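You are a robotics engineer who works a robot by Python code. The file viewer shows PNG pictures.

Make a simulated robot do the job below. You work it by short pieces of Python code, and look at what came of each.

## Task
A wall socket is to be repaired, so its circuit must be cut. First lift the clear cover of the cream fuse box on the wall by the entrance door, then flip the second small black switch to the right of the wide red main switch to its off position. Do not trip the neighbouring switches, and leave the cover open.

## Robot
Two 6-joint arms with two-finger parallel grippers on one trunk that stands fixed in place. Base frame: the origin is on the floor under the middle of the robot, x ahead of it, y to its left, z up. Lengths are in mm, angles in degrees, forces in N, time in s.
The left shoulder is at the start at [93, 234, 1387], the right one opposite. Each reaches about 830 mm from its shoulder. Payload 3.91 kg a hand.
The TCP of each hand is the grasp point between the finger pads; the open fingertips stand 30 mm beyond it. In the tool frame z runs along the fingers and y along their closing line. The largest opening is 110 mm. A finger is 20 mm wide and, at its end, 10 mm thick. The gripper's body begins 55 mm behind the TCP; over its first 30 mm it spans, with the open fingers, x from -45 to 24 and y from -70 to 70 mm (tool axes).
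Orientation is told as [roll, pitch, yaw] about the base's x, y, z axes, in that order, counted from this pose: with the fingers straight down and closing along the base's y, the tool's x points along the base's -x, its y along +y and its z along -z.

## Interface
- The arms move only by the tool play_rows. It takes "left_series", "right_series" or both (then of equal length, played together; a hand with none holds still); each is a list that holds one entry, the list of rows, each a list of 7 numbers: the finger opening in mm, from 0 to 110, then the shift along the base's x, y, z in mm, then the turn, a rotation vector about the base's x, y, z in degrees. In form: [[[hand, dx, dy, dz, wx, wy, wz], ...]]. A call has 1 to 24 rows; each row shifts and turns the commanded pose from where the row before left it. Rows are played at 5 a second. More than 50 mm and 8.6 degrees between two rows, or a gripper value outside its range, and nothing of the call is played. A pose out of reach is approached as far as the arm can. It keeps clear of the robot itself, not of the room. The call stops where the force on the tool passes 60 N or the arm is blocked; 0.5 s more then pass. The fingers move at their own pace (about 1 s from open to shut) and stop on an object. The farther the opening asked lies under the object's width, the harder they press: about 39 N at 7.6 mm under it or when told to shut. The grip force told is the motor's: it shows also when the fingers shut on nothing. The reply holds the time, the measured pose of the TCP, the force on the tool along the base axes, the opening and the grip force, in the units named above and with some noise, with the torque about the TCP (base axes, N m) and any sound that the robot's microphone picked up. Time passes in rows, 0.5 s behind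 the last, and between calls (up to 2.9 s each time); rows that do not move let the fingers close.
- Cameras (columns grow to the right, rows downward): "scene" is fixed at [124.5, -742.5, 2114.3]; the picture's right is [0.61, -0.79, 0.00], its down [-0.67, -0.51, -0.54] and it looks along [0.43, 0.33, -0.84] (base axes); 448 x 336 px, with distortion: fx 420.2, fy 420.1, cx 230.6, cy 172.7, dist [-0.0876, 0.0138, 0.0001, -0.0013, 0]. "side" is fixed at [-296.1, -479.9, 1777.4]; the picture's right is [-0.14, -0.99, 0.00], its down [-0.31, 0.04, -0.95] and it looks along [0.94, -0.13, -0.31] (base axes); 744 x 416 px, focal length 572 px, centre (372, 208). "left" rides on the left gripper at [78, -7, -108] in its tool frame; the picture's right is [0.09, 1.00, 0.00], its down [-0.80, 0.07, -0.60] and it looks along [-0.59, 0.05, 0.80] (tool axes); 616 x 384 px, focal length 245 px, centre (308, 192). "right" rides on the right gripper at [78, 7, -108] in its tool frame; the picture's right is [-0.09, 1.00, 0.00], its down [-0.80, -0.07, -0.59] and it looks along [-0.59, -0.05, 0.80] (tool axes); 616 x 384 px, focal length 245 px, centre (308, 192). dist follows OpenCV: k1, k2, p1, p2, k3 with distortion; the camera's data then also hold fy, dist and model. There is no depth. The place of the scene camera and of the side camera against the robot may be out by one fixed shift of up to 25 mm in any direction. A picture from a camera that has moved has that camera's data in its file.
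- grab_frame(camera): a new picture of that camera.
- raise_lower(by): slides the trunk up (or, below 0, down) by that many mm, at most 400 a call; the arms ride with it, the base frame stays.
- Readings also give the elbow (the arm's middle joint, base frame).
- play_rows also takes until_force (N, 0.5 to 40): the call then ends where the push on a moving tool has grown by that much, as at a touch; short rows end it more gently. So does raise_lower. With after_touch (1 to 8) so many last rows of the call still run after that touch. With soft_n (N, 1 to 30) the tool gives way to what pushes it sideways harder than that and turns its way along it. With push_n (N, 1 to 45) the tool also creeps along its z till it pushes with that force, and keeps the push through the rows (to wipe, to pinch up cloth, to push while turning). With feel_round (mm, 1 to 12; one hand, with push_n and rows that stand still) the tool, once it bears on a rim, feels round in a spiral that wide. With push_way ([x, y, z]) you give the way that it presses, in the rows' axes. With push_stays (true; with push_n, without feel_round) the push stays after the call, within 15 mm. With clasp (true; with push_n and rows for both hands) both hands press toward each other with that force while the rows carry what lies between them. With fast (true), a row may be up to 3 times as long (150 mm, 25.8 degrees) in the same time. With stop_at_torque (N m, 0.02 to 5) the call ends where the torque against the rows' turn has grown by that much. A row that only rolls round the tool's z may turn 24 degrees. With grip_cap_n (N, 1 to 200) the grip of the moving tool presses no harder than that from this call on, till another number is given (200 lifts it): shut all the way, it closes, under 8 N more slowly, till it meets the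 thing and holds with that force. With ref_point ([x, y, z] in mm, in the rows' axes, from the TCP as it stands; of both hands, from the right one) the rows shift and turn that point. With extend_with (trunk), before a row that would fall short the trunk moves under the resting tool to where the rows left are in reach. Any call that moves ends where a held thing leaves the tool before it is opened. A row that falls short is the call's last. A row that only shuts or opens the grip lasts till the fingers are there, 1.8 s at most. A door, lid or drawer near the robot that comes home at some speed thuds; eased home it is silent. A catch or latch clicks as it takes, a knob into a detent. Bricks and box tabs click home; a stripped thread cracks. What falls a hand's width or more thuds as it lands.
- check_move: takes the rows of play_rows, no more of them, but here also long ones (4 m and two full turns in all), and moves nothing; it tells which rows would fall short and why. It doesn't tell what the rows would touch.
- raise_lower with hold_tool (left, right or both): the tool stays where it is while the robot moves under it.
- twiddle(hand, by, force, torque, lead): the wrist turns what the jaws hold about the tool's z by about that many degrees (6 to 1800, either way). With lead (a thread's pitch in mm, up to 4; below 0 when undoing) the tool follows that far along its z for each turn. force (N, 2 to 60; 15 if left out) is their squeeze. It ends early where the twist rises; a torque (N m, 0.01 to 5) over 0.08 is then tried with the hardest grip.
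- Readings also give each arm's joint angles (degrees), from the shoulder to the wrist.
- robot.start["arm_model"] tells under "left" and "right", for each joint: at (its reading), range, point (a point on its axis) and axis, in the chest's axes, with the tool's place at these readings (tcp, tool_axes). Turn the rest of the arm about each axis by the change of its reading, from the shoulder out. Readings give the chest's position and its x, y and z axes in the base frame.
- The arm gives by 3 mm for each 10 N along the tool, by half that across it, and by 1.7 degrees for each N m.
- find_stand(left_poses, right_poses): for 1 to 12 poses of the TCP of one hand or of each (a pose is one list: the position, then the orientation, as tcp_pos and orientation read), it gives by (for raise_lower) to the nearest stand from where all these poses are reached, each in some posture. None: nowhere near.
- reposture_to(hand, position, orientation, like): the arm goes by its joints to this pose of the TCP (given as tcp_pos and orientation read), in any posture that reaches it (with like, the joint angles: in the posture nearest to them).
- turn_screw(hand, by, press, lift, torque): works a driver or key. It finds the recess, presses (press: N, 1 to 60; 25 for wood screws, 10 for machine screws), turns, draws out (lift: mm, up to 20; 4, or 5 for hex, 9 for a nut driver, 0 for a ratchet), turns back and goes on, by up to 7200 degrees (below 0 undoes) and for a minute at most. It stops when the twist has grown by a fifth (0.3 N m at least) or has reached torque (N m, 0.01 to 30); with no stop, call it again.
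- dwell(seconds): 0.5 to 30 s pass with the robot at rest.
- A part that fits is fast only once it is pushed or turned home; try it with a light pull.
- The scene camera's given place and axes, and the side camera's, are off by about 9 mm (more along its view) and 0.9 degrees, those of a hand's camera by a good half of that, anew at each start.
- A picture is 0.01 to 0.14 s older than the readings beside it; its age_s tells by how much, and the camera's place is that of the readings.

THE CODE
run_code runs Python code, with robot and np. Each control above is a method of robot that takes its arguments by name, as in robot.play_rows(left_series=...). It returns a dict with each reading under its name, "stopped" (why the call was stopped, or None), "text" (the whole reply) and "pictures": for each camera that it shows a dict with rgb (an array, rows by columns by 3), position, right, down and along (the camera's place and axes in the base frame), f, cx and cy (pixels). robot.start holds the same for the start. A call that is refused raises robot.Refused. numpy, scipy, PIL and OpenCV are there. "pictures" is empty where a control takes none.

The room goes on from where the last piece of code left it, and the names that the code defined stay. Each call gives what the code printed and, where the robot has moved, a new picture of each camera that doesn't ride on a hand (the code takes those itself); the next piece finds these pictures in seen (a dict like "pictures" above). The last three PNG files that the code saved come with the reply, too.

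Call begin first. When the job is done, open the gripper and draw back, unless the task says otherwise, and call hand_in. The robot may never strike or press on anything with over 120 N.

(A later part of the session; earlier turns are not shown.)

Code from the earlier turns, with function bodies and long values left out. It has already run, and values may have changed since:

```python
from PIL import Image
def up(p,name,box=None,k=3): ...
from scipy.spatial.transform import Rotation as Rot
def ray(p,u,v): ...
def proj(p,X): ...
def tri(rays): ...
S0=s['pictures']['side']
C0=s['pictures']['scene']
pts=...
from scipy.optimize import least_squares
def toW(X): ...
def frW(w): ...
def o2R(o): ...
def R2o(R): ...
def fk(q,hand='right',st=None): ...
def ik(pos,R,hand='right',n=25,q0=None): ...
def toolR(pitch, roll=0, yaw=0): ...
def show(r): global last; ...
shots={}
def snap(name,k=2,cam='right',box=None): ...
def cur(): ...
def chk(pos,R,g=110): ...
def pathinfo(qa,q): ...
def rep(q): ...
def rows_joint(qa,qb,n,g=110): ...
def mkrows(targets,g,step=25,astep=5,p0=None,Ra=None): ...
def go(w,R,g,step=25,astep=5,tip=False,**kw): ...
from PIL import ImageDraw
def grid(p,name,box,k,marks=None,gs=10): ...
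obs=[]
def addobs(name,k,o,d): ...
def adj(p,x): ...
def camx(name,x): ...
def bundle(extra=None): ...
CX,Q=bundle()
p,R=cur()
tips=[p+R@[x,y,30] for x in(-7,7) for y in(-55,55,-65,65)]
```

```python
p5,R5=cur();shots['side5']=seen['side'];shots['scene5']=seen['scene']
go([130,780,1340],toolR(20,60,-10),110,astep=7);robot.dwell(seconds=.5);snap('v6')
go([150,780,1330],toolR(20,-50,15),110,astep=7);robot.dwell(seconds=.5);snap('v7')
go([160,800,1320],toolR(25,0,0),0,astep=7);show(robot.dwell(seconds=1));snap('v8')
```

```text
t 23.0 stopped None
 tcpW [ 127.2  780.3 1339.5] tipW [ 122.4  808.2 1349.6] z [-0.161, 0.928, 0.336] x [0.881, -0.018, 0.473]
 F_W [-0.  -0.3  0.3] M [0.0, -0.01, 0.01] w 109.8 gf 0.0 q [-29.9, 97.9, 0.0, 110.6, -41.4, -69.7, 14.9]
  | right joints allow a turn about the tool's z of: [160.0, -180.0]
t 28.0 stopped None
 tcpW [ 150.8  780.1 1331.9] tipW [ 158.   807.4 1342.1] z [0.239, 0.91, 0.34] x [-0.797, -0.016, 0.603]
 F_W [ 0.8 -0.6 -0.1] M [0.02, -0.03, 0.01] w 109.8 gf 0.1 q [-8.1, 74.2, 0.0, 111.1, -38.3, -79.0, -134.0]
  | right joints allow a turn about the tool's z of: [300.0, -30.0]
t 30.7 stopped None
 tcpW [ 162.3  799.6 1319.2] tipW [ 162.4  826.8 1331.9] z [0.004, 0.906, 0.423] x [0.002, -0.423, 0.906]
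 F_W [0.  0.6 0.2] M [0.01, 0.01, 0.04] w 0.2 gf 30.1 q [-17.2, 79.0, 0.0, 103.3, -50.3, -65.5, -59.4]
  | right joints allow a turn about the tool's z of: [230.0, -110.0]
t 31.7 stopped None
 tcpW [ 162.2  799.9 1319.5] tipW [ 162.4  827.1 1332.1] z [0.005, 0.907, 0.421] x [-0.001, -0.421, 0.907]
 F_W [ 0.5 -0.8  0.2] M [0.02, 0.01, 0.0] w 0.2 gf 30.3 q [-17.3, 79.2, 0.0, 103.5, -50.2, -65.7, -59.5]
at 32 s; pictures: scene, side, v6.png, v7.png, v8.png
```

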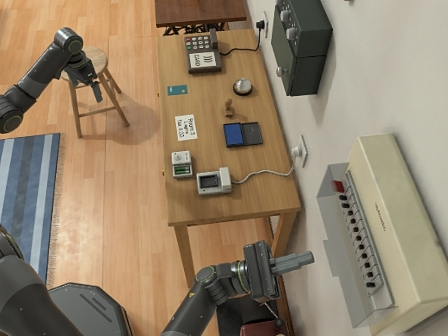

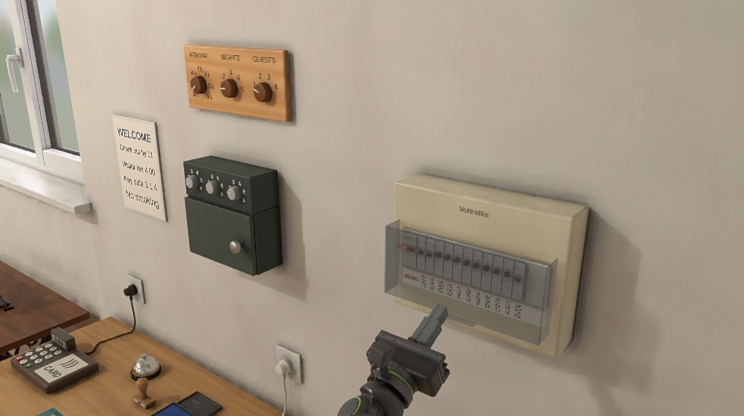

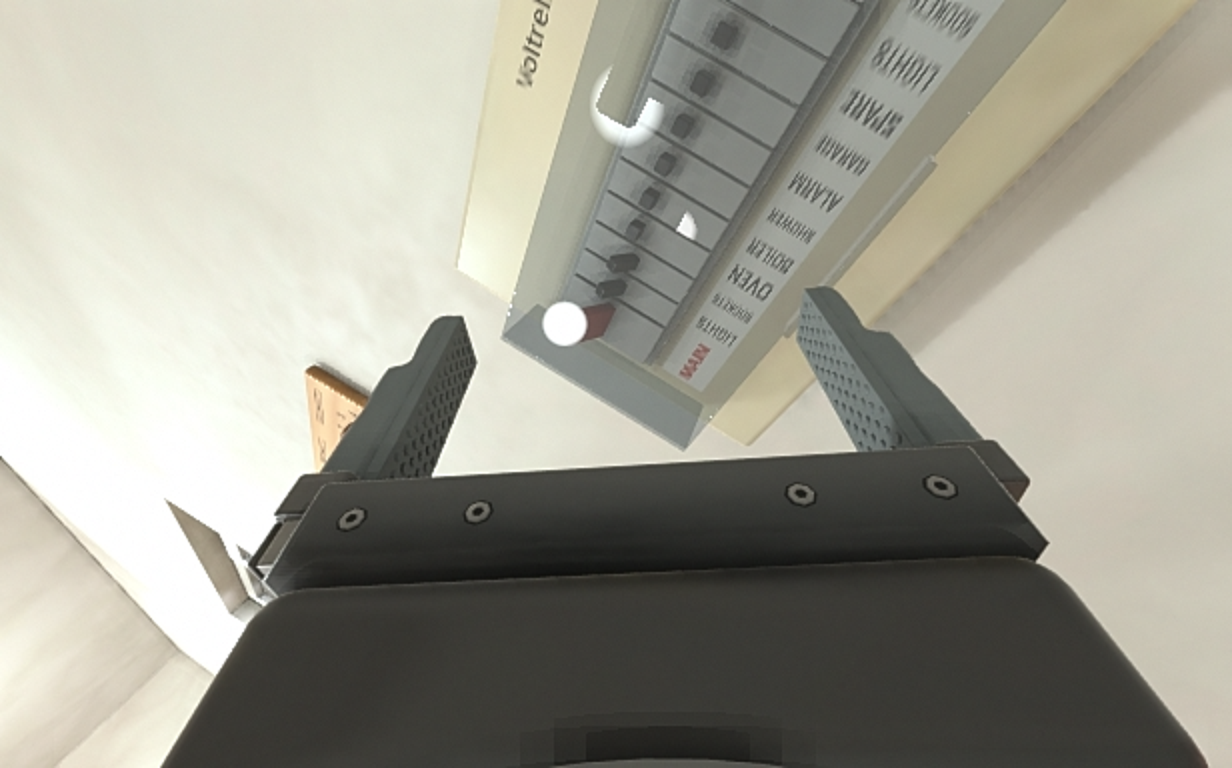

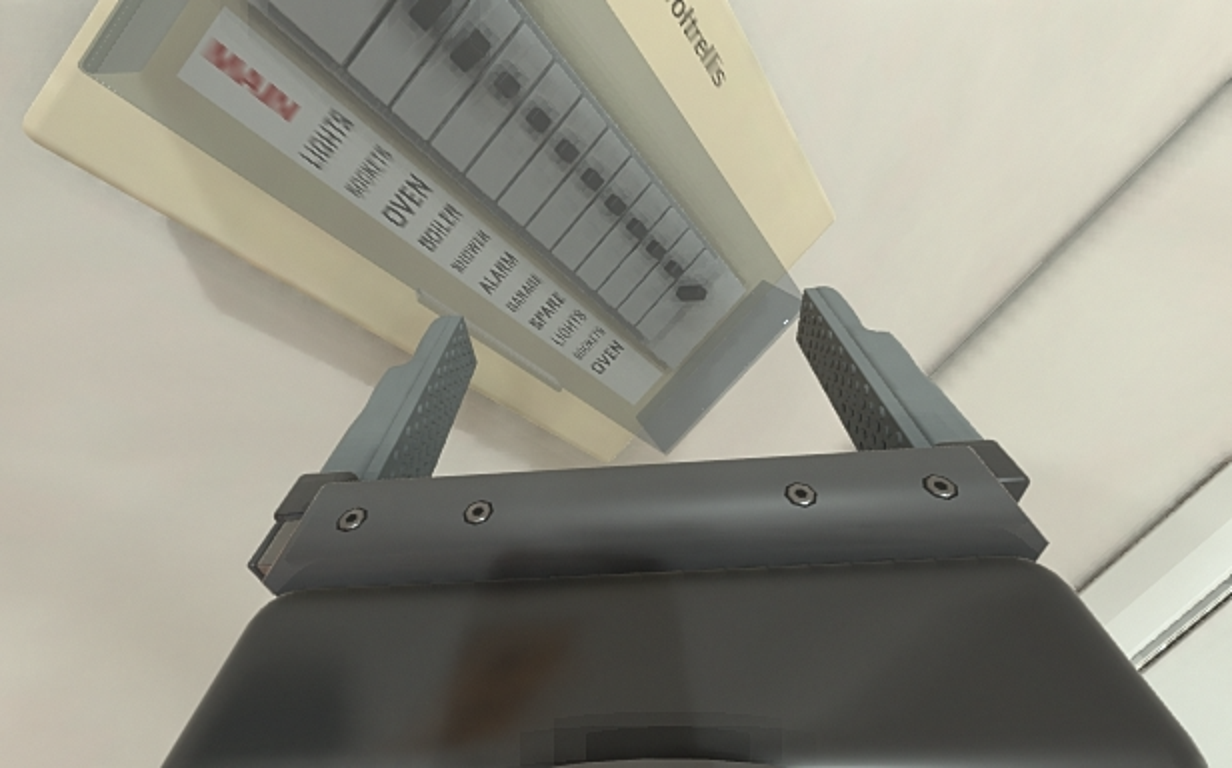

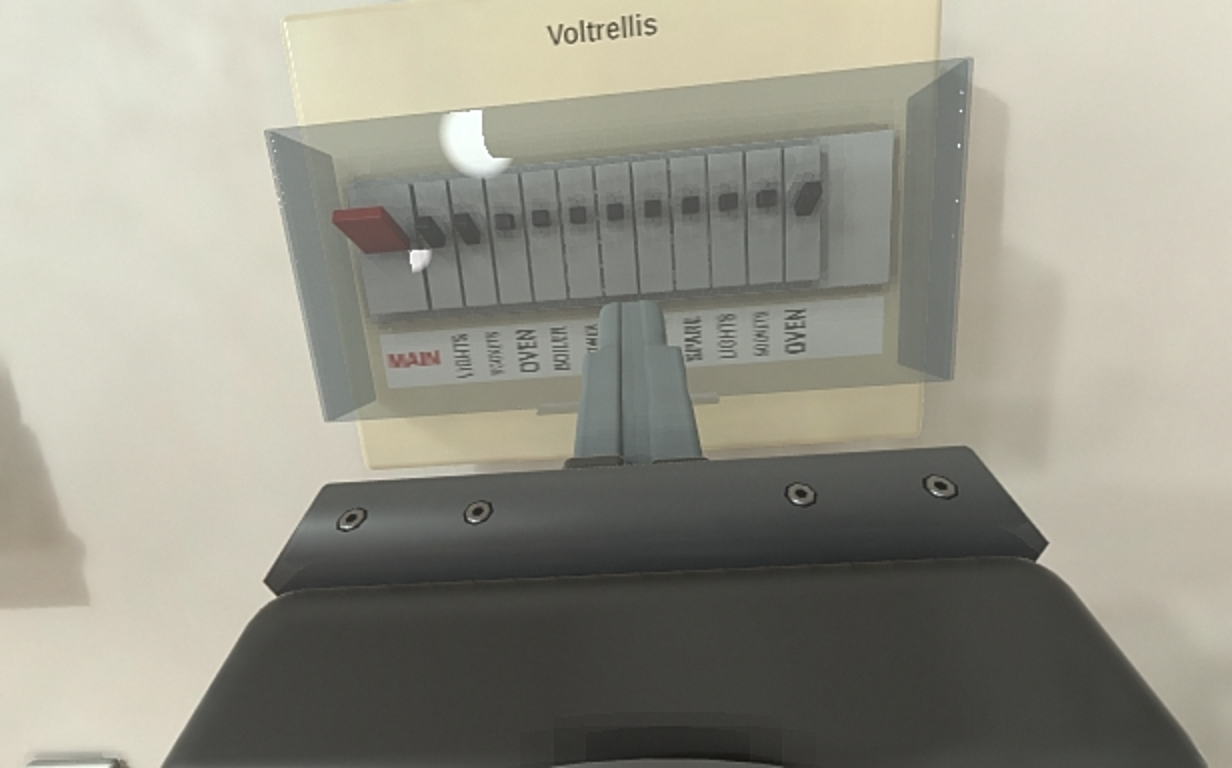

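```python
p8,R8=cur();shots['side8']=seen['side'];shots['scene8']=seen['scene']
addobs('v6',2,(0,0),dict(cTL=(501,337),cBL=(685,450),cTLb=(539,305),boxTL=(457,267),boxBL=(749,445),tabR=(937,160),tabL=(788,337)))
addobs('v7',2,(0,0),dict(cBL=(78,66),cBR=(667,454),cTRb=(763,281),boxTR=(835,219),boxBL=(21,128),lblBL=(177,75),b12=(390,106),b23=(428,144),t23=(522,22),tabL=(416,299),tabR=(559,392)))
addobs('v8',2,(0,0),dict(cTL=(264,130),cTR=(973,57),cBL=(325,422),cBR=(953,380),cTRb=(907,99),cTLb=(332,155),boxTL=(283,18),boxBL=(368,469),tabL=(537,412),tabR=(719,400),redTL=(332,211),redTR=(381,207),s2top=(460,213),t12=(446,180),t23=(483,176),b12=(464,307),b23=(498,304),lblBL=(389,388),plateTR=(893,129)))
def extra(x,keys):
    c=adj(shots['v5'],x[:6]);e=[]
    for t,uv in (([9,-55,30],(230.75,158.25)),([-9,-55,30],(238.25,180)),([9,55,30],(402,144.5)),([-9,55,30],(398.25,169.75))):
        e+=list((proj(c,p5+R5@t)[0]-uv)/1.0)
    for nm,xx,L in (('side',x[6:12],((-60,(399.2,331.7)),(60,(468,357.7)))),('scene',x[12:18],((-60,(285,242.8)),(60,(298.8,298.7))))):
        c=adj(shots[nm],xx)
        for y,uv in L: e+=list((proj(c,p5+R5@[0,y,29])[0]-uv)/1.0)
    return e
CX0,Q0=bundle()
CX,Q=bundle(extra)
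print(np.array(extra(CX,None)),np.array(extra(CX0,None)))
for k in Q: print(k,toW(Q[k]),toW(Q0[k]))
```

```text
cam [-4.87, -0.67, -8.81, -0.34, 0.01, -0.48, -6.65, 21.98, -0.14, -0.01, 0.27, -0.42, 1.93, 5.87, 11.7, -0.1, 0.83, -0.18] rms 0.6675908975078432
cam [-5.6, -0.05, -8.91, -0.29, 0.05, -0.36, -7.29, 22.21, 0.91, -0.01, 0.29, -0.32, 1.76, 7.34, 13.11, 0.02, 0.85, -0.13] rms 0.6847891689482855
[-0.2  0.1 -0.9  0.6 -4.6  1.7 -4.4  0.2  0.5  0.3 -0.4 -0.6  0.9 -1.3
  0.2 -1.2] [-1.1  0.6 -1.7  1.  -5.4  2.6 -5.2  1.   0.1  0.3 -1.  -0.4  0.8 -1.5
  0.  -1.6]
b12 [  77.1  906.  1340.7] [  77.4  906.9 1341. ]
b23 [  95.   903.8 1340.5] [  95.3  904.6 1340.8]
boxBL [   0.4  929.7 1250.6] [   0.5  930.4 1250.6]
boxTL [   0.8  927.1 1486.5] [   0.8  927.4 1486.6]
boxTR [ 315.9  924.4 1488.1] [ 316.1  924.9 1488.8]
cBL [  14.3  878.6 1293. ] [  14.5  879.1 1293.2]
cBR [ 301.5  876.1 1293.8] [ 302.2  876.5 1294.4]
cTL [  12.8  879.5 1421.2] [  13.   879.9 1421.3]
cTLb [  14.9  921.7 1420.9] [  15.  922. 1421.]
cTR [ 302.4  877.3 1422.9] [ 302.8  877.7 1423.6]
cTRb [ 300.6  919.4 1421.6] [ 301.   919.9 1422.2]
lblBL [  24.6  919.3 1299.5] [  24.7  920.4 1299.5]
plateTR [ 291.8  915.3 1408. ] [ 292.   915.4 1408.5]
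redTL [  29.9  887.7 1388.1] [  30.3  888.  1388.2]
redTR [  53.2  887.4 1387.9] [  53.5  887.7 1388.2]
s1top [  67.9  899.1 1384.4] [  68.2  899.4 1384.6]
s2top [  85.6  897.2 1383.9] [  86.   897.5 1384.1]
t12 [  76.6  910.  1401.9] [  76.9  910.4 1402.2]
t23 [  95.1  908.7 1401.6] [  95.4  909.2 1401.9]
tabL [ 118.4  866.1 1293.7] [ 118.8  866.4 1294. ]
tabR [ 198.3  865.  1294.1] [ 198.9  865.3 1294.5]
at 32 s; pictures: none, as the robot has not moved
```

```python
Rl=toolR(60,0,0)
go([158,835,1262],toolR(45),0,tip=True)
go([158,878,1262],Rl,0,tip=True,step=12,astep=3,until_force=4)
robot.dwell(seconds=.5);snap('v9')
```

```text
t 33.3 stopped None
 tcpW [ 157.6  813.2 1243. ] tipW [ 157.3  834.4 1264.2] z [-0.01, 0.707, 0.707] x [0.002, -0.707, 0.707]
 F_W [ 0.2  0.1 -0.2] M [-0.06, 0.04, 0.0] w 0.2 gf 30.5 q [-1.4, 53.0, 0.0, 76.0, -100.6, -62.1, -36.9]
  | right joints allow a turn about the tool's z of: [210.0, -130.0]
t 36.5 stopped None
 tcpW [ 159.2  864.4 1233.7] tipW [ 159.4  879.5 1259.6] z [0.007, 0.503, 0.864] x [0.0, -0.864, 0.503]
 F_W [-0.4 -0.8  0.5] M [-0.03, 0.02, 0.0] w 0.2 gf 30.4 q [22.2, 47.2, 0.0, 34.7, -127.6, -78.1, -10.1]
  | right joints allow a turn about the tool's z of: [180.0, -160.0]
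at 37 s; pictures: scene, side, v9.png
```

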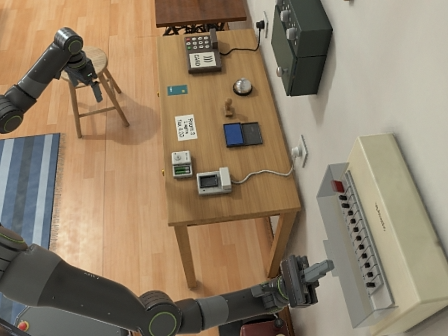

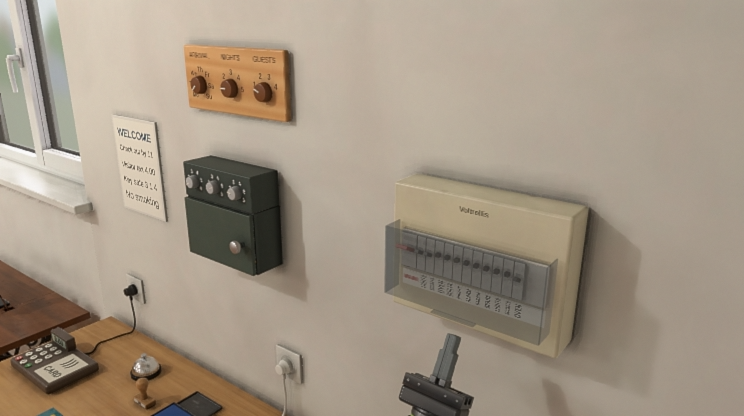

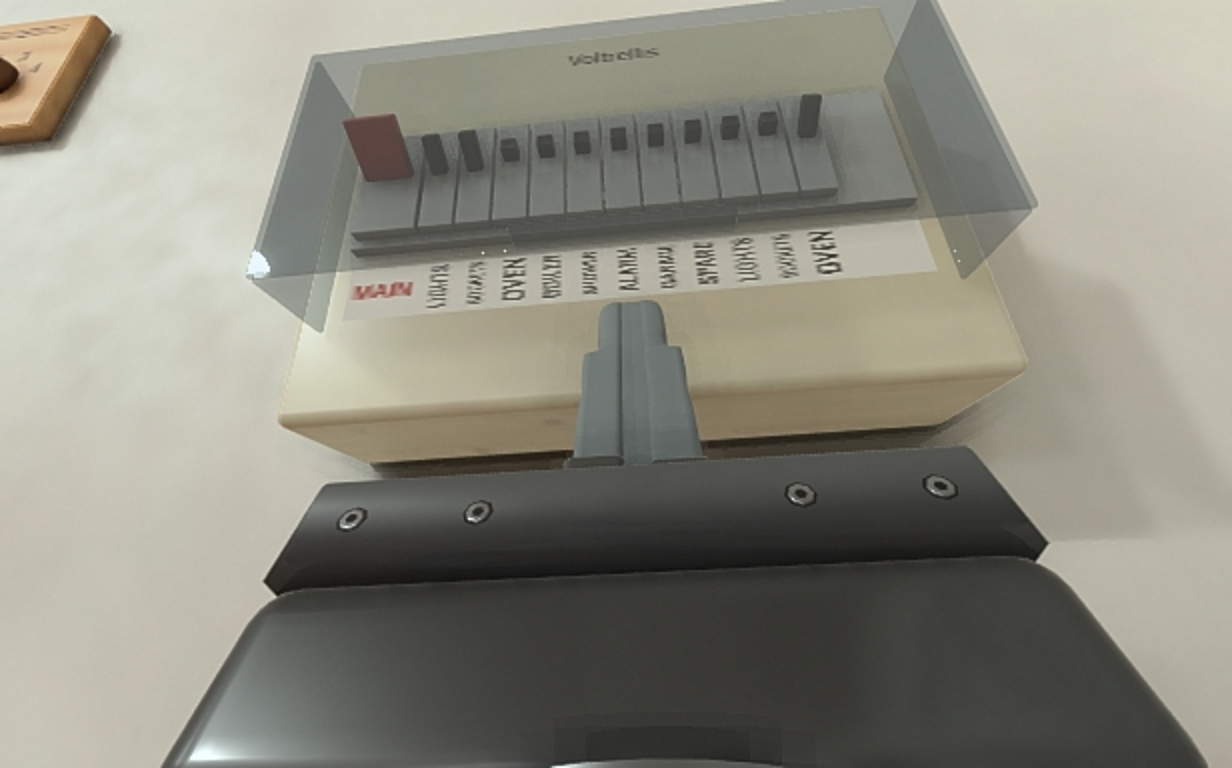

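```python
c=adj(shots['v9'],CX[:6])
for k in ('cBL','cBR','tabL','tabR','boxBL','redTL','lblBL'): print(k,2*proj(c,Q[k])[0])
go([158,900,1303],Rl,0,tip=True,step=4,astep=3,until_force=3)
show(robot.dwell(seconds=.5));snap('v10')
```

```text
cBL [248.8 275.4]
cBR [1035.4  206.7]
tabL [510.3 229.5]
tabR [742.5 207.3]
boxBL [281.4 425.7]
redTL [345.9 116.8]
lblBL [340.6 314.5]
t 40.6 stopped None
 tcpW [ 155.9  883.6 1275.8] tipW [ 156.   898.6 1301.8] z [0.002, 0.498, 0.867] x [-0.001, -0.867, 0.498]
 F_W [0.4 0.3 0.1] M [-0.03, 0.0, -0.01] w 0.2 gf 30.4 q [24.7, 50.2, 0.0, 36.4, -126.9, -73.6, -11.1]
  | right joints allow a turn about the tool's z of: [180.0, -160.0]
t 41.1 stopped None
 tcpW [ 155.7  883.7 1276.1] tipW [ 155.8  898.6 1302.1] z [0.002, 0.497, 0.868] x [-0.001, -0.868, 0.497]
 F_W [0.3 0.3 0.5] M [0.0, -0.03, -0.01] w 0.2 gf 30.2 q [24.8, 50.2, 0.0, 36.3, -126.9, -73.6, -11.1]
at 41 s; pictures: scene, side, v10.png
```

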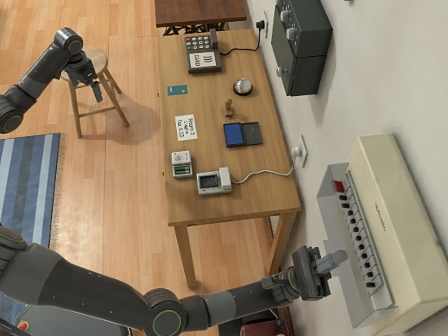

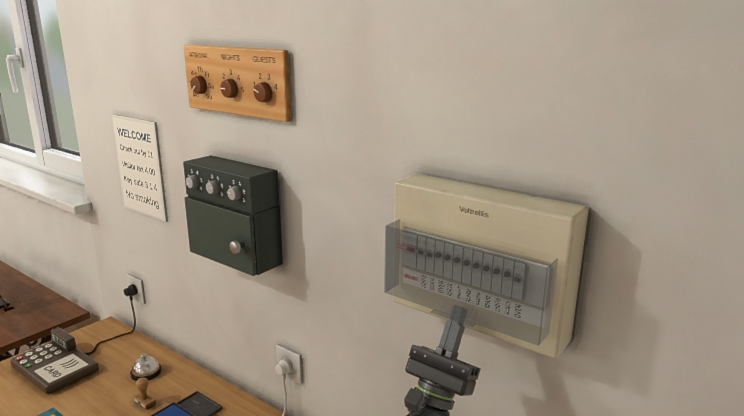

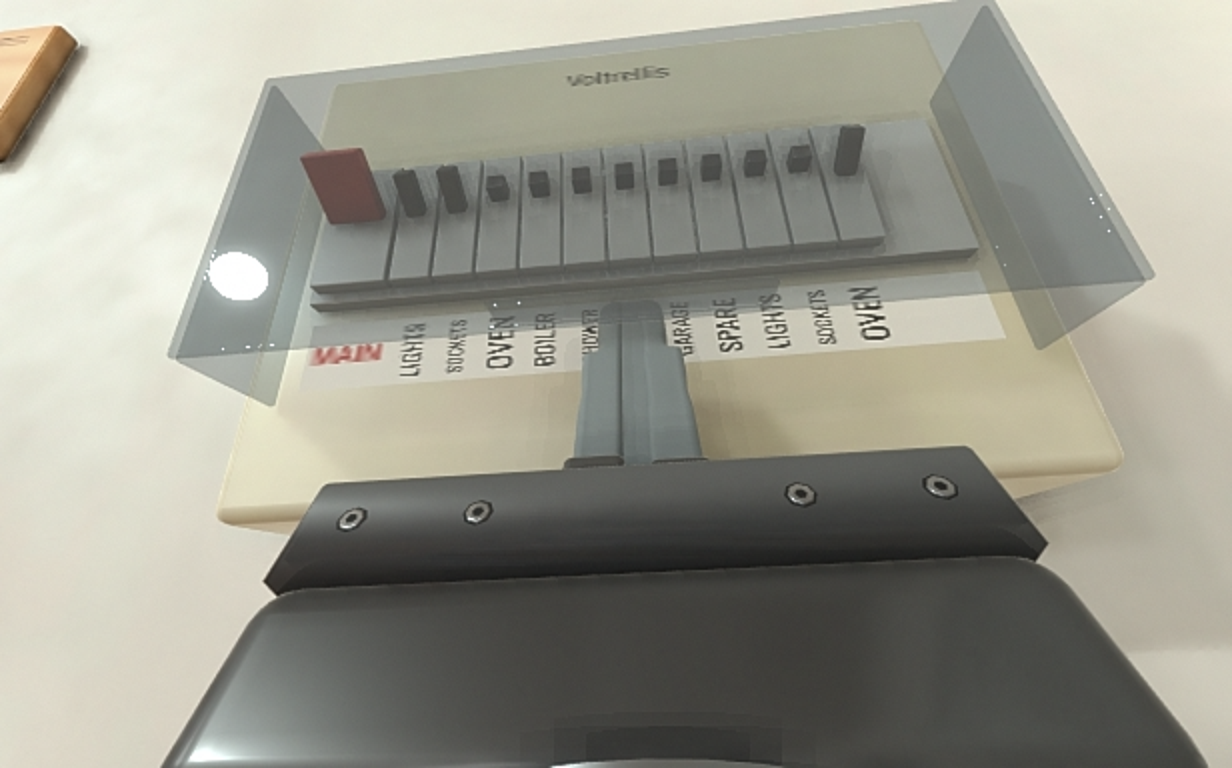

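```python
go([156,865,1313],Rl,0,tip=True,step=3,astep=3,until_force=8)
show(robot.dwell(seconds=.5));snap('v11')
up(seen['side'],'a.png',(360,150,620,380),4)
```

```text
t 44.5 stopped None
 tcpW [ 154.3  849.6 1289.9] tipW [ 154.3  864.6 1315.9] z [-0.003, 0.5, 0.866] x [-0.004, -0.866, 0.5]
 F_W [ 0.1 -1.1 -0.4] M [0.02, 0.03, -0.03] w 0.2 gf 29.9 q [13.7, 52.5, 0.0, 55.8, -117.5, -70.2, -22.4]
  | right joints allow a turn about the tool's z of: [190.0, -150.0]
t 45.0 stopped None
 tcpW [ 156.3  849.4 1288.8] tipW [ 156.2  864.4 1314.8] z [-0.003, 0.502, 0.865] x [-0.004, -0.865, 0.502]
 F_W [ 0.7 -0.3  0.3] M [-0.01, 0.0, -0.01] w 0.2 gf 30.2 q [13.8, 52.6, 0.0, 55.7, -117.4, -70.2, -22.3]
at 45 s; pictures: scene, side, v11.png, a.png
```

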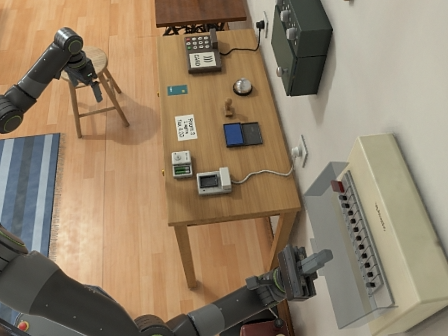

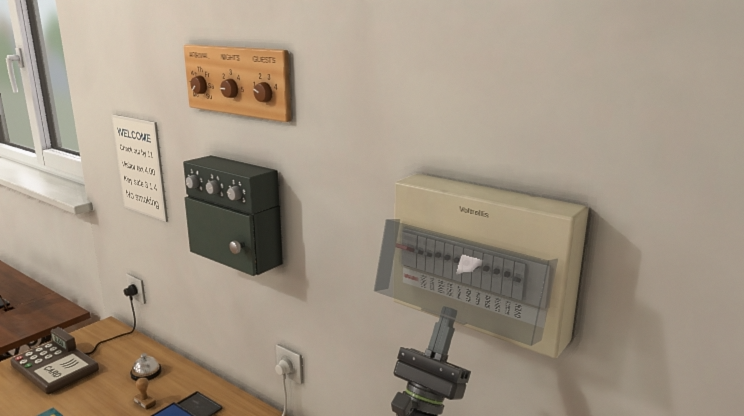

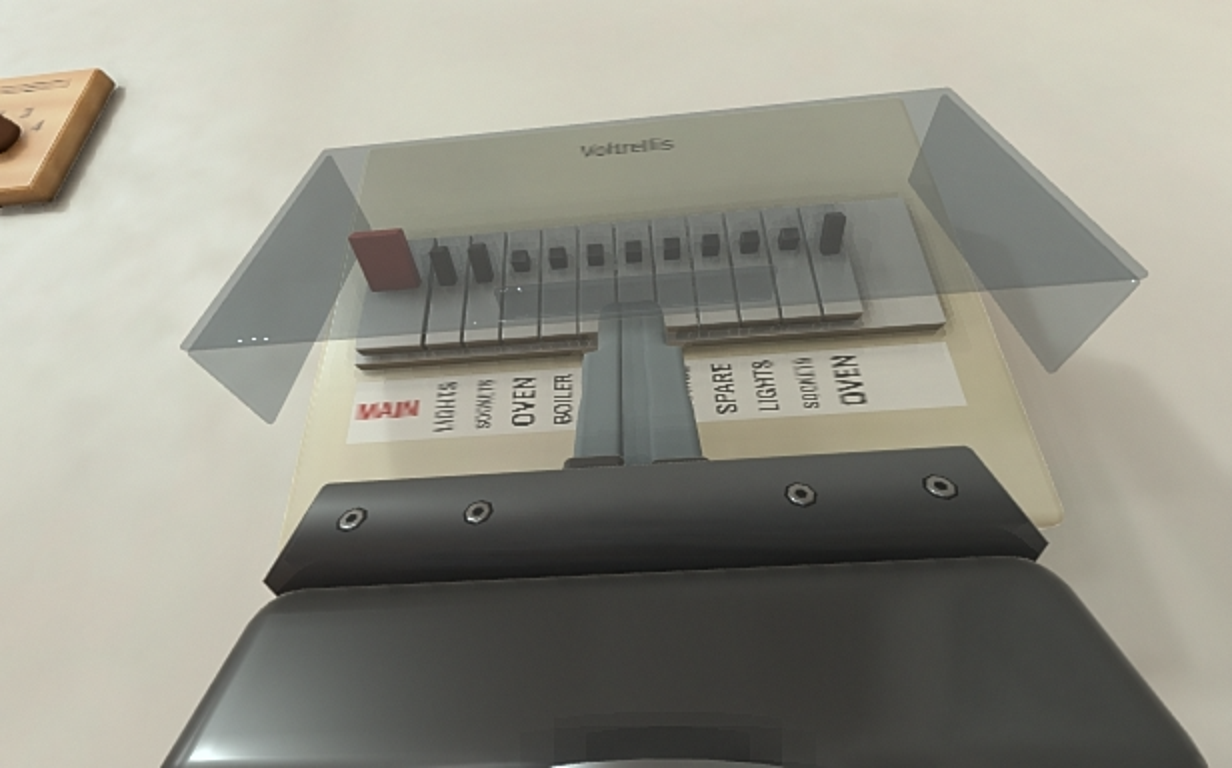

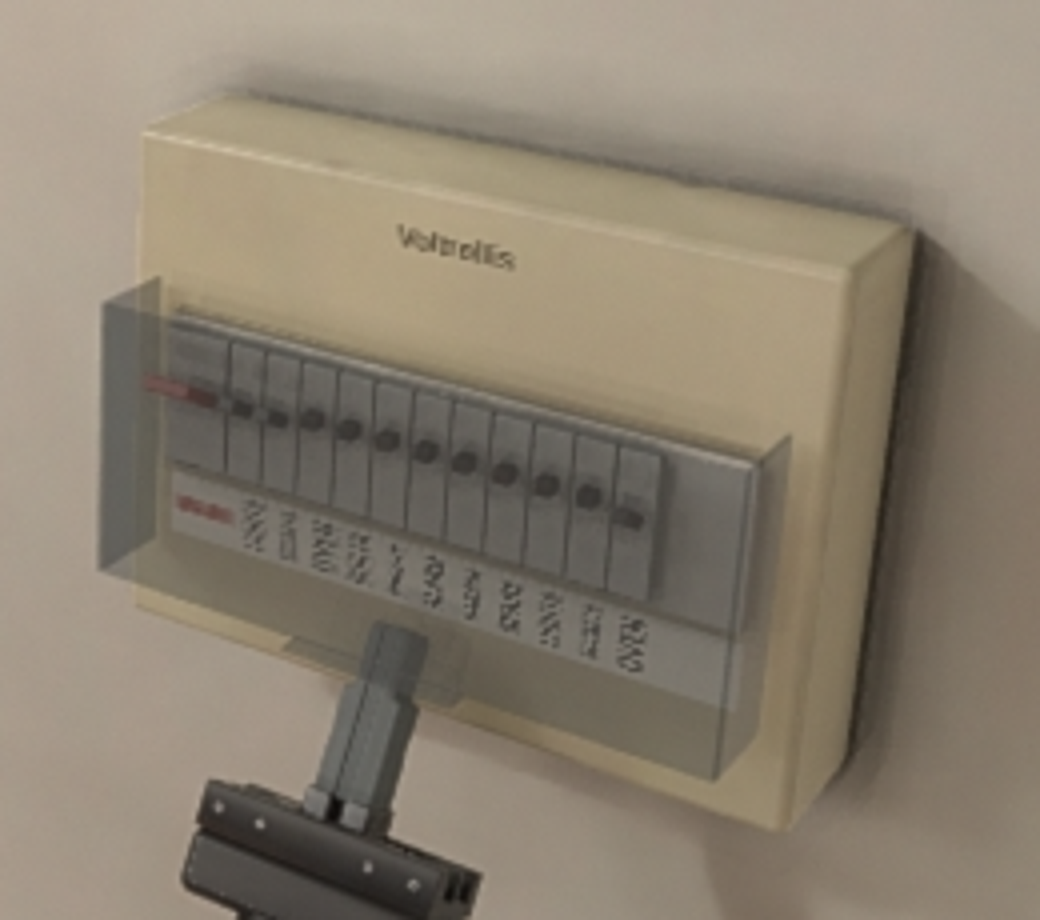

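```python
def onplane(name,x,y,axis,val,k=2):
    c=adj(shots[name],camx(name if name[0]=='v' else name.rstrip('0123456789'),CX));o,d=ray(c,x/k,y/k);o,d=toW(o),toW(d)
    return o+d*(val-o[axis])/d[axis]
for nm,L in (('v10',[(268,78,13),(167,358,13),(273,407,15),(1156,276,302.5),(1040,350,300.5),(930,103,300.5)]),('v11',[(325,149,13),(180,348,13),(272,423,15),(949,87,302.5),(1149,274,302.5),(1056,373,300.5),(908,180,300.5)])):
    for x,y,u in L: print(nm,onplane(nm,x,y,0,u))
```

```text
v10 [  13.   879.7 1420.9]
v10 [  13.   879.8 1291.2]
v10 [  15.   923.2 1291.3]
v10 [ 302.5  877.  1292.9]
v10 [ 300.5  919.2 1291.8]
v10 [ 300.5  920.3 1421. ]
v11 [  13.   882.  1434.7]
v11 [  13.   847.7 1308.6]
v11 [  15.   889.8 1297.5]
v11 [ 302.5  876.7 1432.7]
v11 [ 302.5  843.4 1308.8]
v11 [ 300.5  882.  1295.9]
v11 [ 300.5  917.6 1420.3]
at 45 s; pictures: none, as the robot has not moved
```

```python
H=np.array([921.,1422.])
def arc(th,n0=-33,z0=-106,u=156):
    c,s_=np.cos(np.radians(th)),np.sin(np.radians(th))
    return np.array([u,H[0]+n0*c+z0*s_,H[1]-n0*s_+z0*c])
def path(ws,R,g,step=10,**kw):
    rows=mkrows([(frW(w)-30*R[:,2],R) for w in ws],g,step,4)
    assert len(rows)<=24,len(rows)
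    tx=robot.check_move(right_series=[rows])['text']
    if 'every row' not in tx: print('NOT MOVED',tx);return None
    r=robot.play_rows(right_series=[rows],**kw);show(r);return r
path([arc(t) for t in range(19,76,4)],Rl,0,step=12,until_force=6)
show(robot.dwell(seconds=.5));snap('v12')
```

```text
t 50.5 stopped None
 tcpW [ 155.2  794.7 1400.8] tipW [ 155.3  809.8 1426.7] z [0.004, 0.503, 0.864] x [0.005, -0.864, 0.503]
 F_W [-0.9  2.3  0. ] M [0.02, 0.03, -0.02] w 0.2 gf 30.3 q [-0.7, 69.2, 0.0, 86.6, -90.1, -69.8, -44.2]
  | right joints allow a turn about the tool's z of: [210.0, -120.0]
t 51.0 stopped None
 tcpW [ 155.3  794.4 1400.9] tipW [ 155.4  809.5 1426.8] z [0.004, 0.503, 0.864] x [0.005, -0.864, 0.503]
 F_W [ 0.1  0.1 -0.4] M [0.03, -0.01, -0.01] w 0.2 gf 30.2 q [-0.7, 69.2, 0.0, 86.6, -90.2, -69.8, -44.1]
at 51 s; pictures: scene, side, v12.png
```

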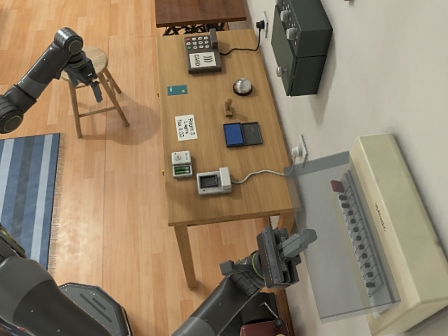

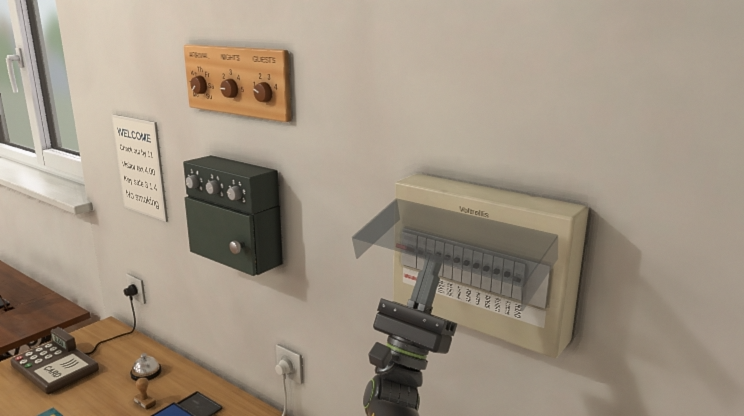

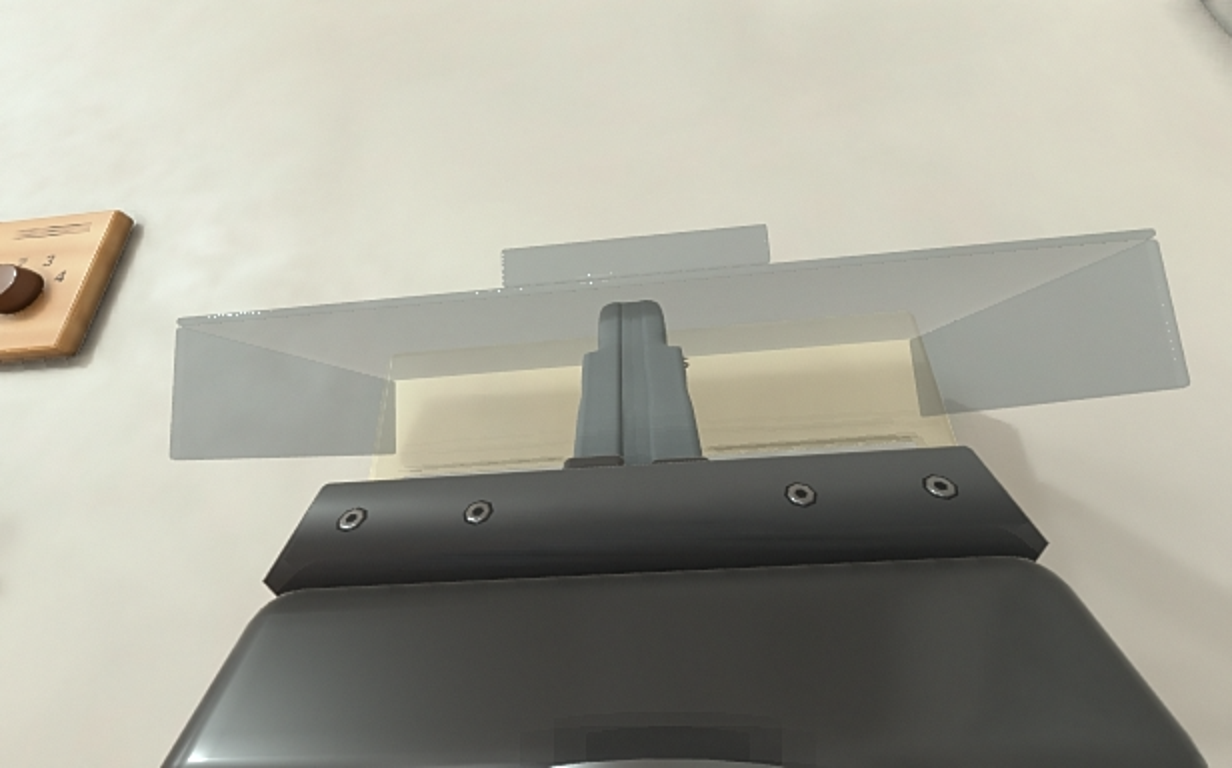

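```python
def cover_angle(nm,x,y,u):
    w=onplane(nm,x,y,0,u);v=w[1:]-H
    return w,np.degrees(np.arctan2(-v[0],-v[1])-np.arctan2(43,130))%360,np.linalg.norm(v)
print(cover_angle('v12',177,320,13),cover_angle('v12',1155,231,302.5))
path([arc(t) for t in np.arange(77,106,2)],Rl,0,step=12,until_force=3)
show(robot.dwell(seconds=.6));snap('v13')
```

```text
(array([  13. ,  787.3, 1427.6]), np.float64(74.10329489778042), np.float64(133.8520570898191)) (array([ 302.5,  786.2, 1430.2]), np.float64(75.17471954195526), np.float64(135.06185672101026))
t 54.6 stopped stopped in row 15 (right hand): the force on the tool changed by as much as was asked; the commanded pose now lies on the row's line, as far along as the tool got
 tcpW [ 154.7  808.9 1449.5] tipW [ 154.4  823.8 1475.5] z [-0.007, 0.497, 0.868] x [-0.003, -0.868, 0.497]
 F_W [ 0.4 -0.  -0.2] M [0.01, -0.02, -0.03] w 0.2 gf 30.6 q [2.2, 74.5, 0.0, 85.7, -85.2, -67.1, -45.5]
  | right joints allow a turn about the tool's z of: [210.0, -120.0]
  | stopped in row 15 (right hand): the force on the tool changed by as much as was asked; the commanded pose now lies on the row's line, as far along as the tool got
t 55.2 stopped None
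 tcpW [ 154.9  809.6 1448.4] tipW [ 154.7  824.5 1474.4] z [-0.007, 0.497, 0.868] x [-0.003, -0.868, 0.497]
 F_W [-0.1 -0.1 -0.5] M [0.0, 0.03, 0.0] w 0.2 gf 30.3 q [2.1, 74.4, 0.0, 85.7, -85.3, -67.2, -45.4]
at 55 s; pictures: scene, side, v13.png
```

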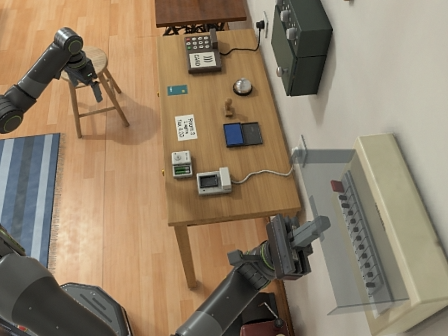

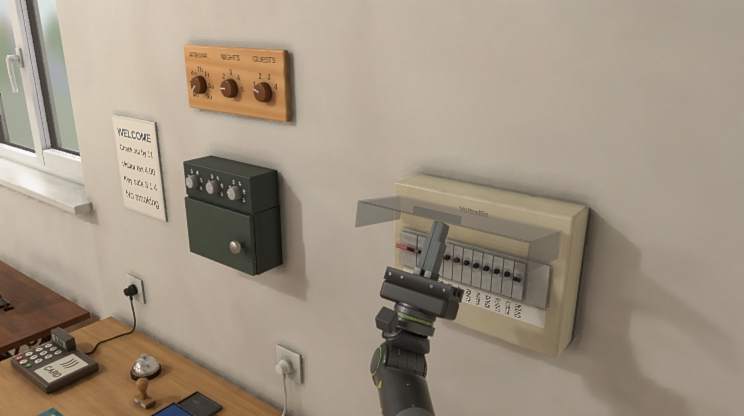

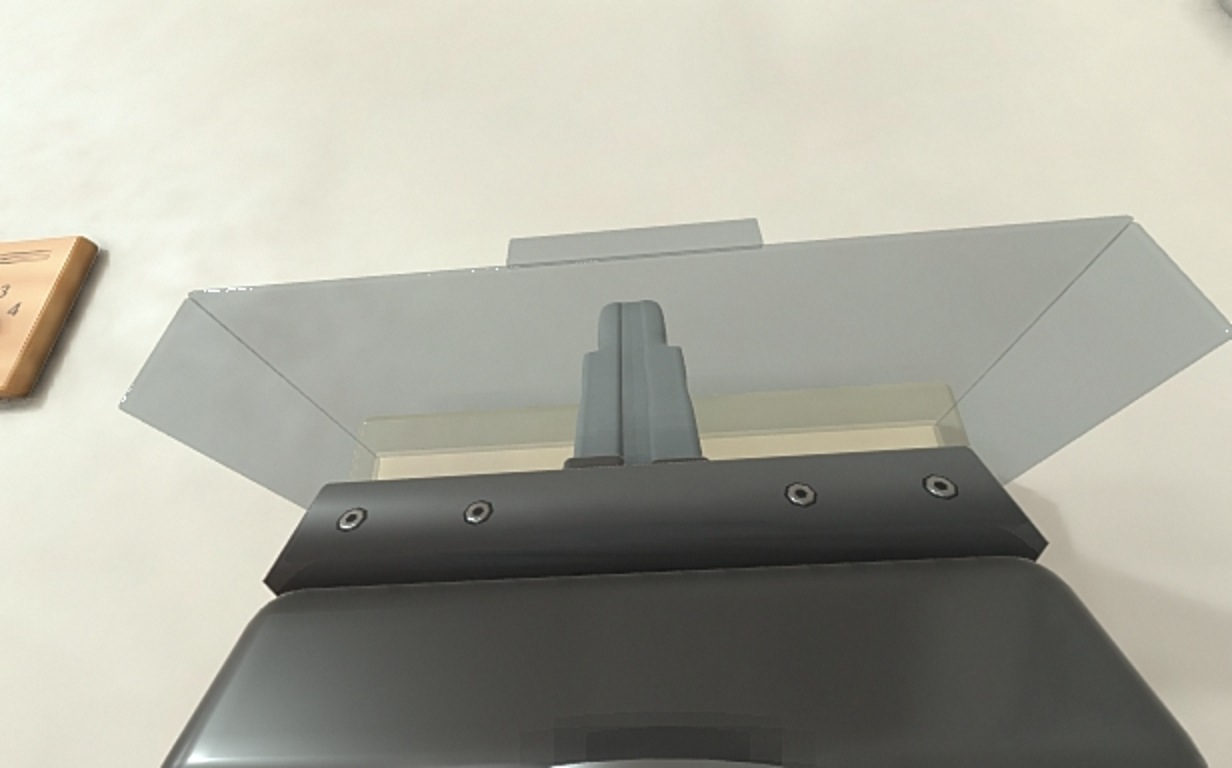

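```python
print(cover_angle('v13',188,292,13),cover_angle('v13',1132,216,302.5))
go([155,818,1454],Rl,0,tip=True,step=3,until_force=4)
show(robot.dwell(seconds=2));snap('v14')
```

```text
(array([  13. ,  801.3, 1486.1]), np.float64(99.86547240316456), np.float64(135.78004742095723)) (array([ 302.5,  799.7, 1488. ]), np.float64(100.24880662764546), np.float64(138.07868319431188))
t 57.2 stopped None
 tcpW [ 154.4  801.5 1428.6] tipW [ 154.6  816.4 1454.6] z [0.007, 0.497, 0.868] x [-0.003, -0.868, 0.497]
 F_W [ 0.8 -0.8  0. ] M [0.01, -0.02, -0.02] w 0.2 gf 30.6 q [0.8, 72.3, 0.0, 86.4, -87.0, -68.7, -45.3]
  | right joints allow a turn about the tool's z of: [210.0, -120.0]
t 59.2 stopped None
 tcpW [ 154.2  801.5 1428.7] tipW [ 154.4  816.4 1454.7] z [0.007, 0.497, 0.868] x [-0.003, -0.868, 0.497]
 F_W [-0.3  0.1 -0.7] M [-0.01, 0.03, 0.03] w 0.2 gf 30.1 q [0.8, 72.3, 0.0, 86.4, -87.0, -68.7, -45.3]
at 59 s; pictures: scene, side, v14.png
```

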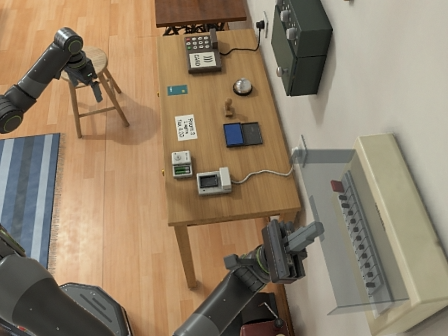

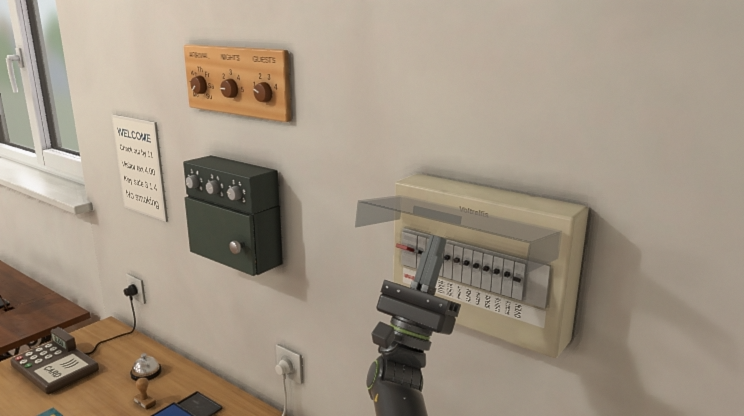

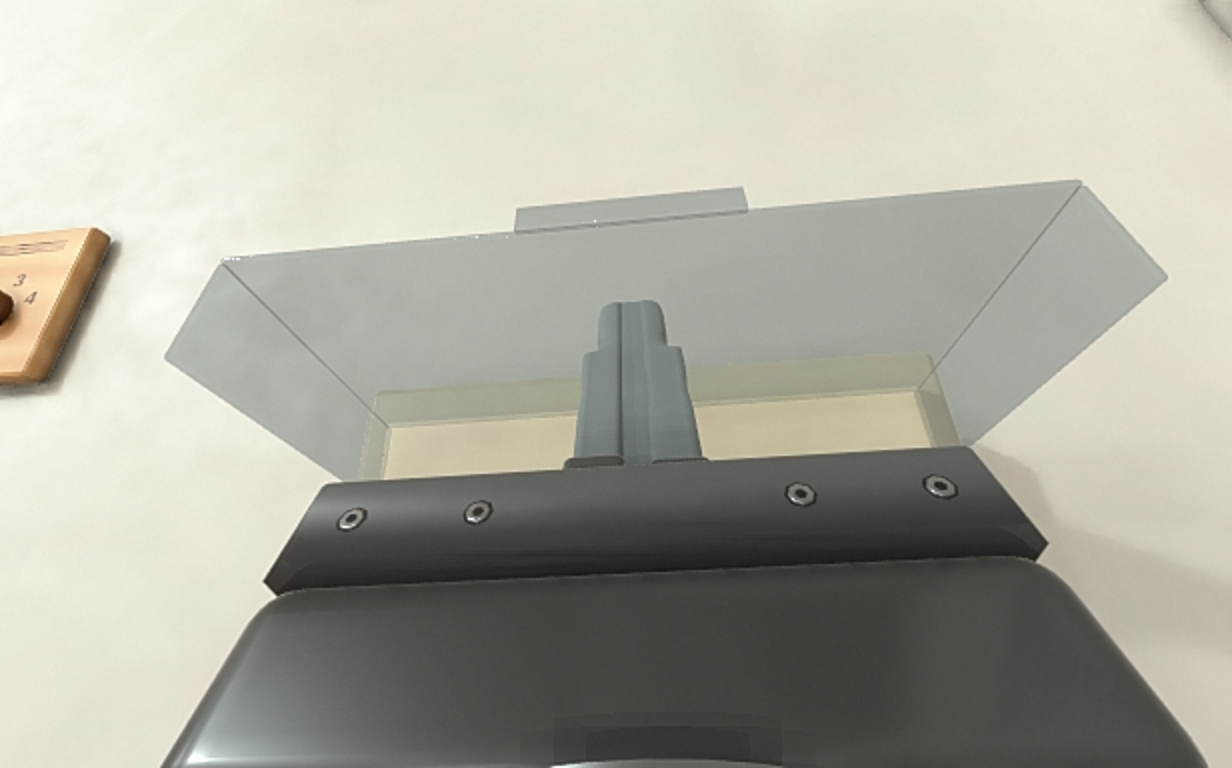

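```python
go([130,800,1375],toolR(45),0,tip=True,step=15,astep=3)
go([100,845,1375],toolR(28),110,tip=True,step=15,astep=3);robot.dwell(seconds=.8);snap('w1')
go([20,850,1370],toolR(10),110,tip=True,step=15,astep=3);robot.dwell(seconds=.8);snap('w2')
```

```text
t 60.8 stopped None
 tcpW [ 131.8  777.7 1353.6] tipW [ 131.7  798.9 1374.8] z [-0.001, 0.707, 0.707] x [-0.001, -0.707, 0.707]
 F_W [-0.3 -0.7  0. ] M [-0.02, -0.01, 0.0] w 0.2 gf 30.5 q [-6.6, 67.2, 0.0, 98.7, -76.6, -66.1, -58.0]
  | right joints allow a turn about the tool's z of: [230.0, -110.0]
t 62.5 stopped None
 tcpW [  97.5  821.2 1361.5] tipW [  97.6  847.7 1375.6] z [0.003, 0.882, 0.471] x [0.0, -0.471, 0.882]
 F_W [1.2 0.2 0. ] M [-0.01, -0.02, -0.05] w 109.5 gf 0.1 q [1.2, 69.0, 0.0, 101.1, -50.9, -57.3, -76.8]
  | right joints allow a turn about the tool's z of: [250.0, -90.0]
t 65.8 stopped None
 tcpW [  20.6  819.8 1365.6] tipW [  20.6  849.4 1370.8] z [-0.0, 0.985, 0.172] x [0.002, -0.172, 0.985]
 F_W [ 0.7 -0.3 -0.6] M [0.0, -0.01, 0.05] w 109.5 gf 0.0 q [16.8, 60.5, 0.0, 107.4, -22.7, -63.6, -111.7]
  | right joints allow a turn about the tool's z of: [280.0, -60.0]
at 67 s; pictures: scene, side, w1.png, w2.png
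```

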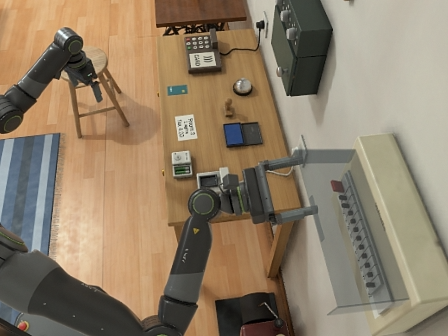

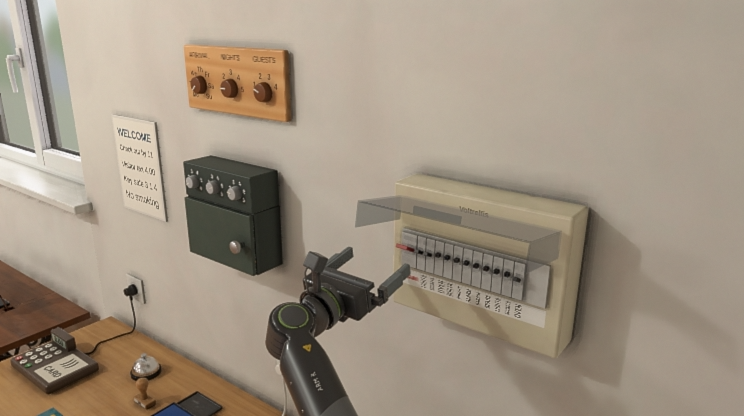

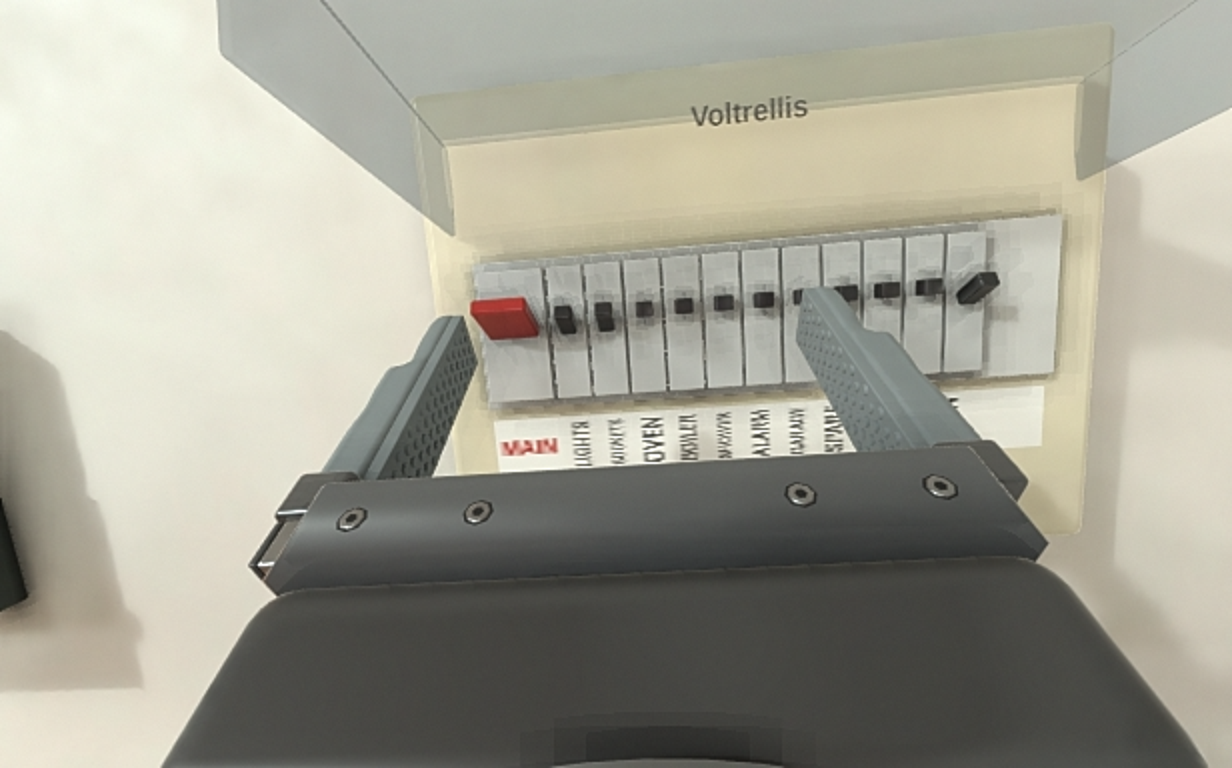

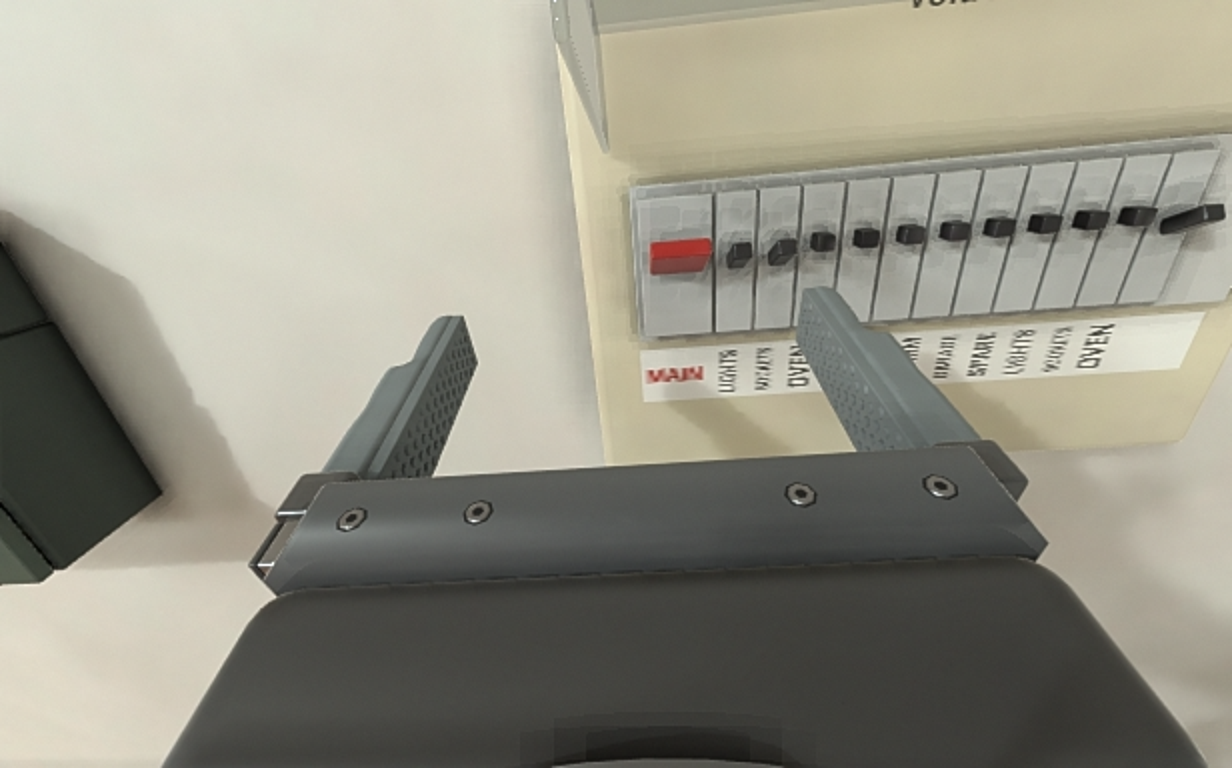

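```python
p2,R2=cur()
grid(shots['w1'],'a.png',(230,120,350,210),10)
grid(shots['w2'],'b.png',(320,85,440,185),10)
grid(shots['v10'],'c.png',(145,65,285,160),9)
```

```text
at 67 s; pictures: a.png, b.png, c.png
```

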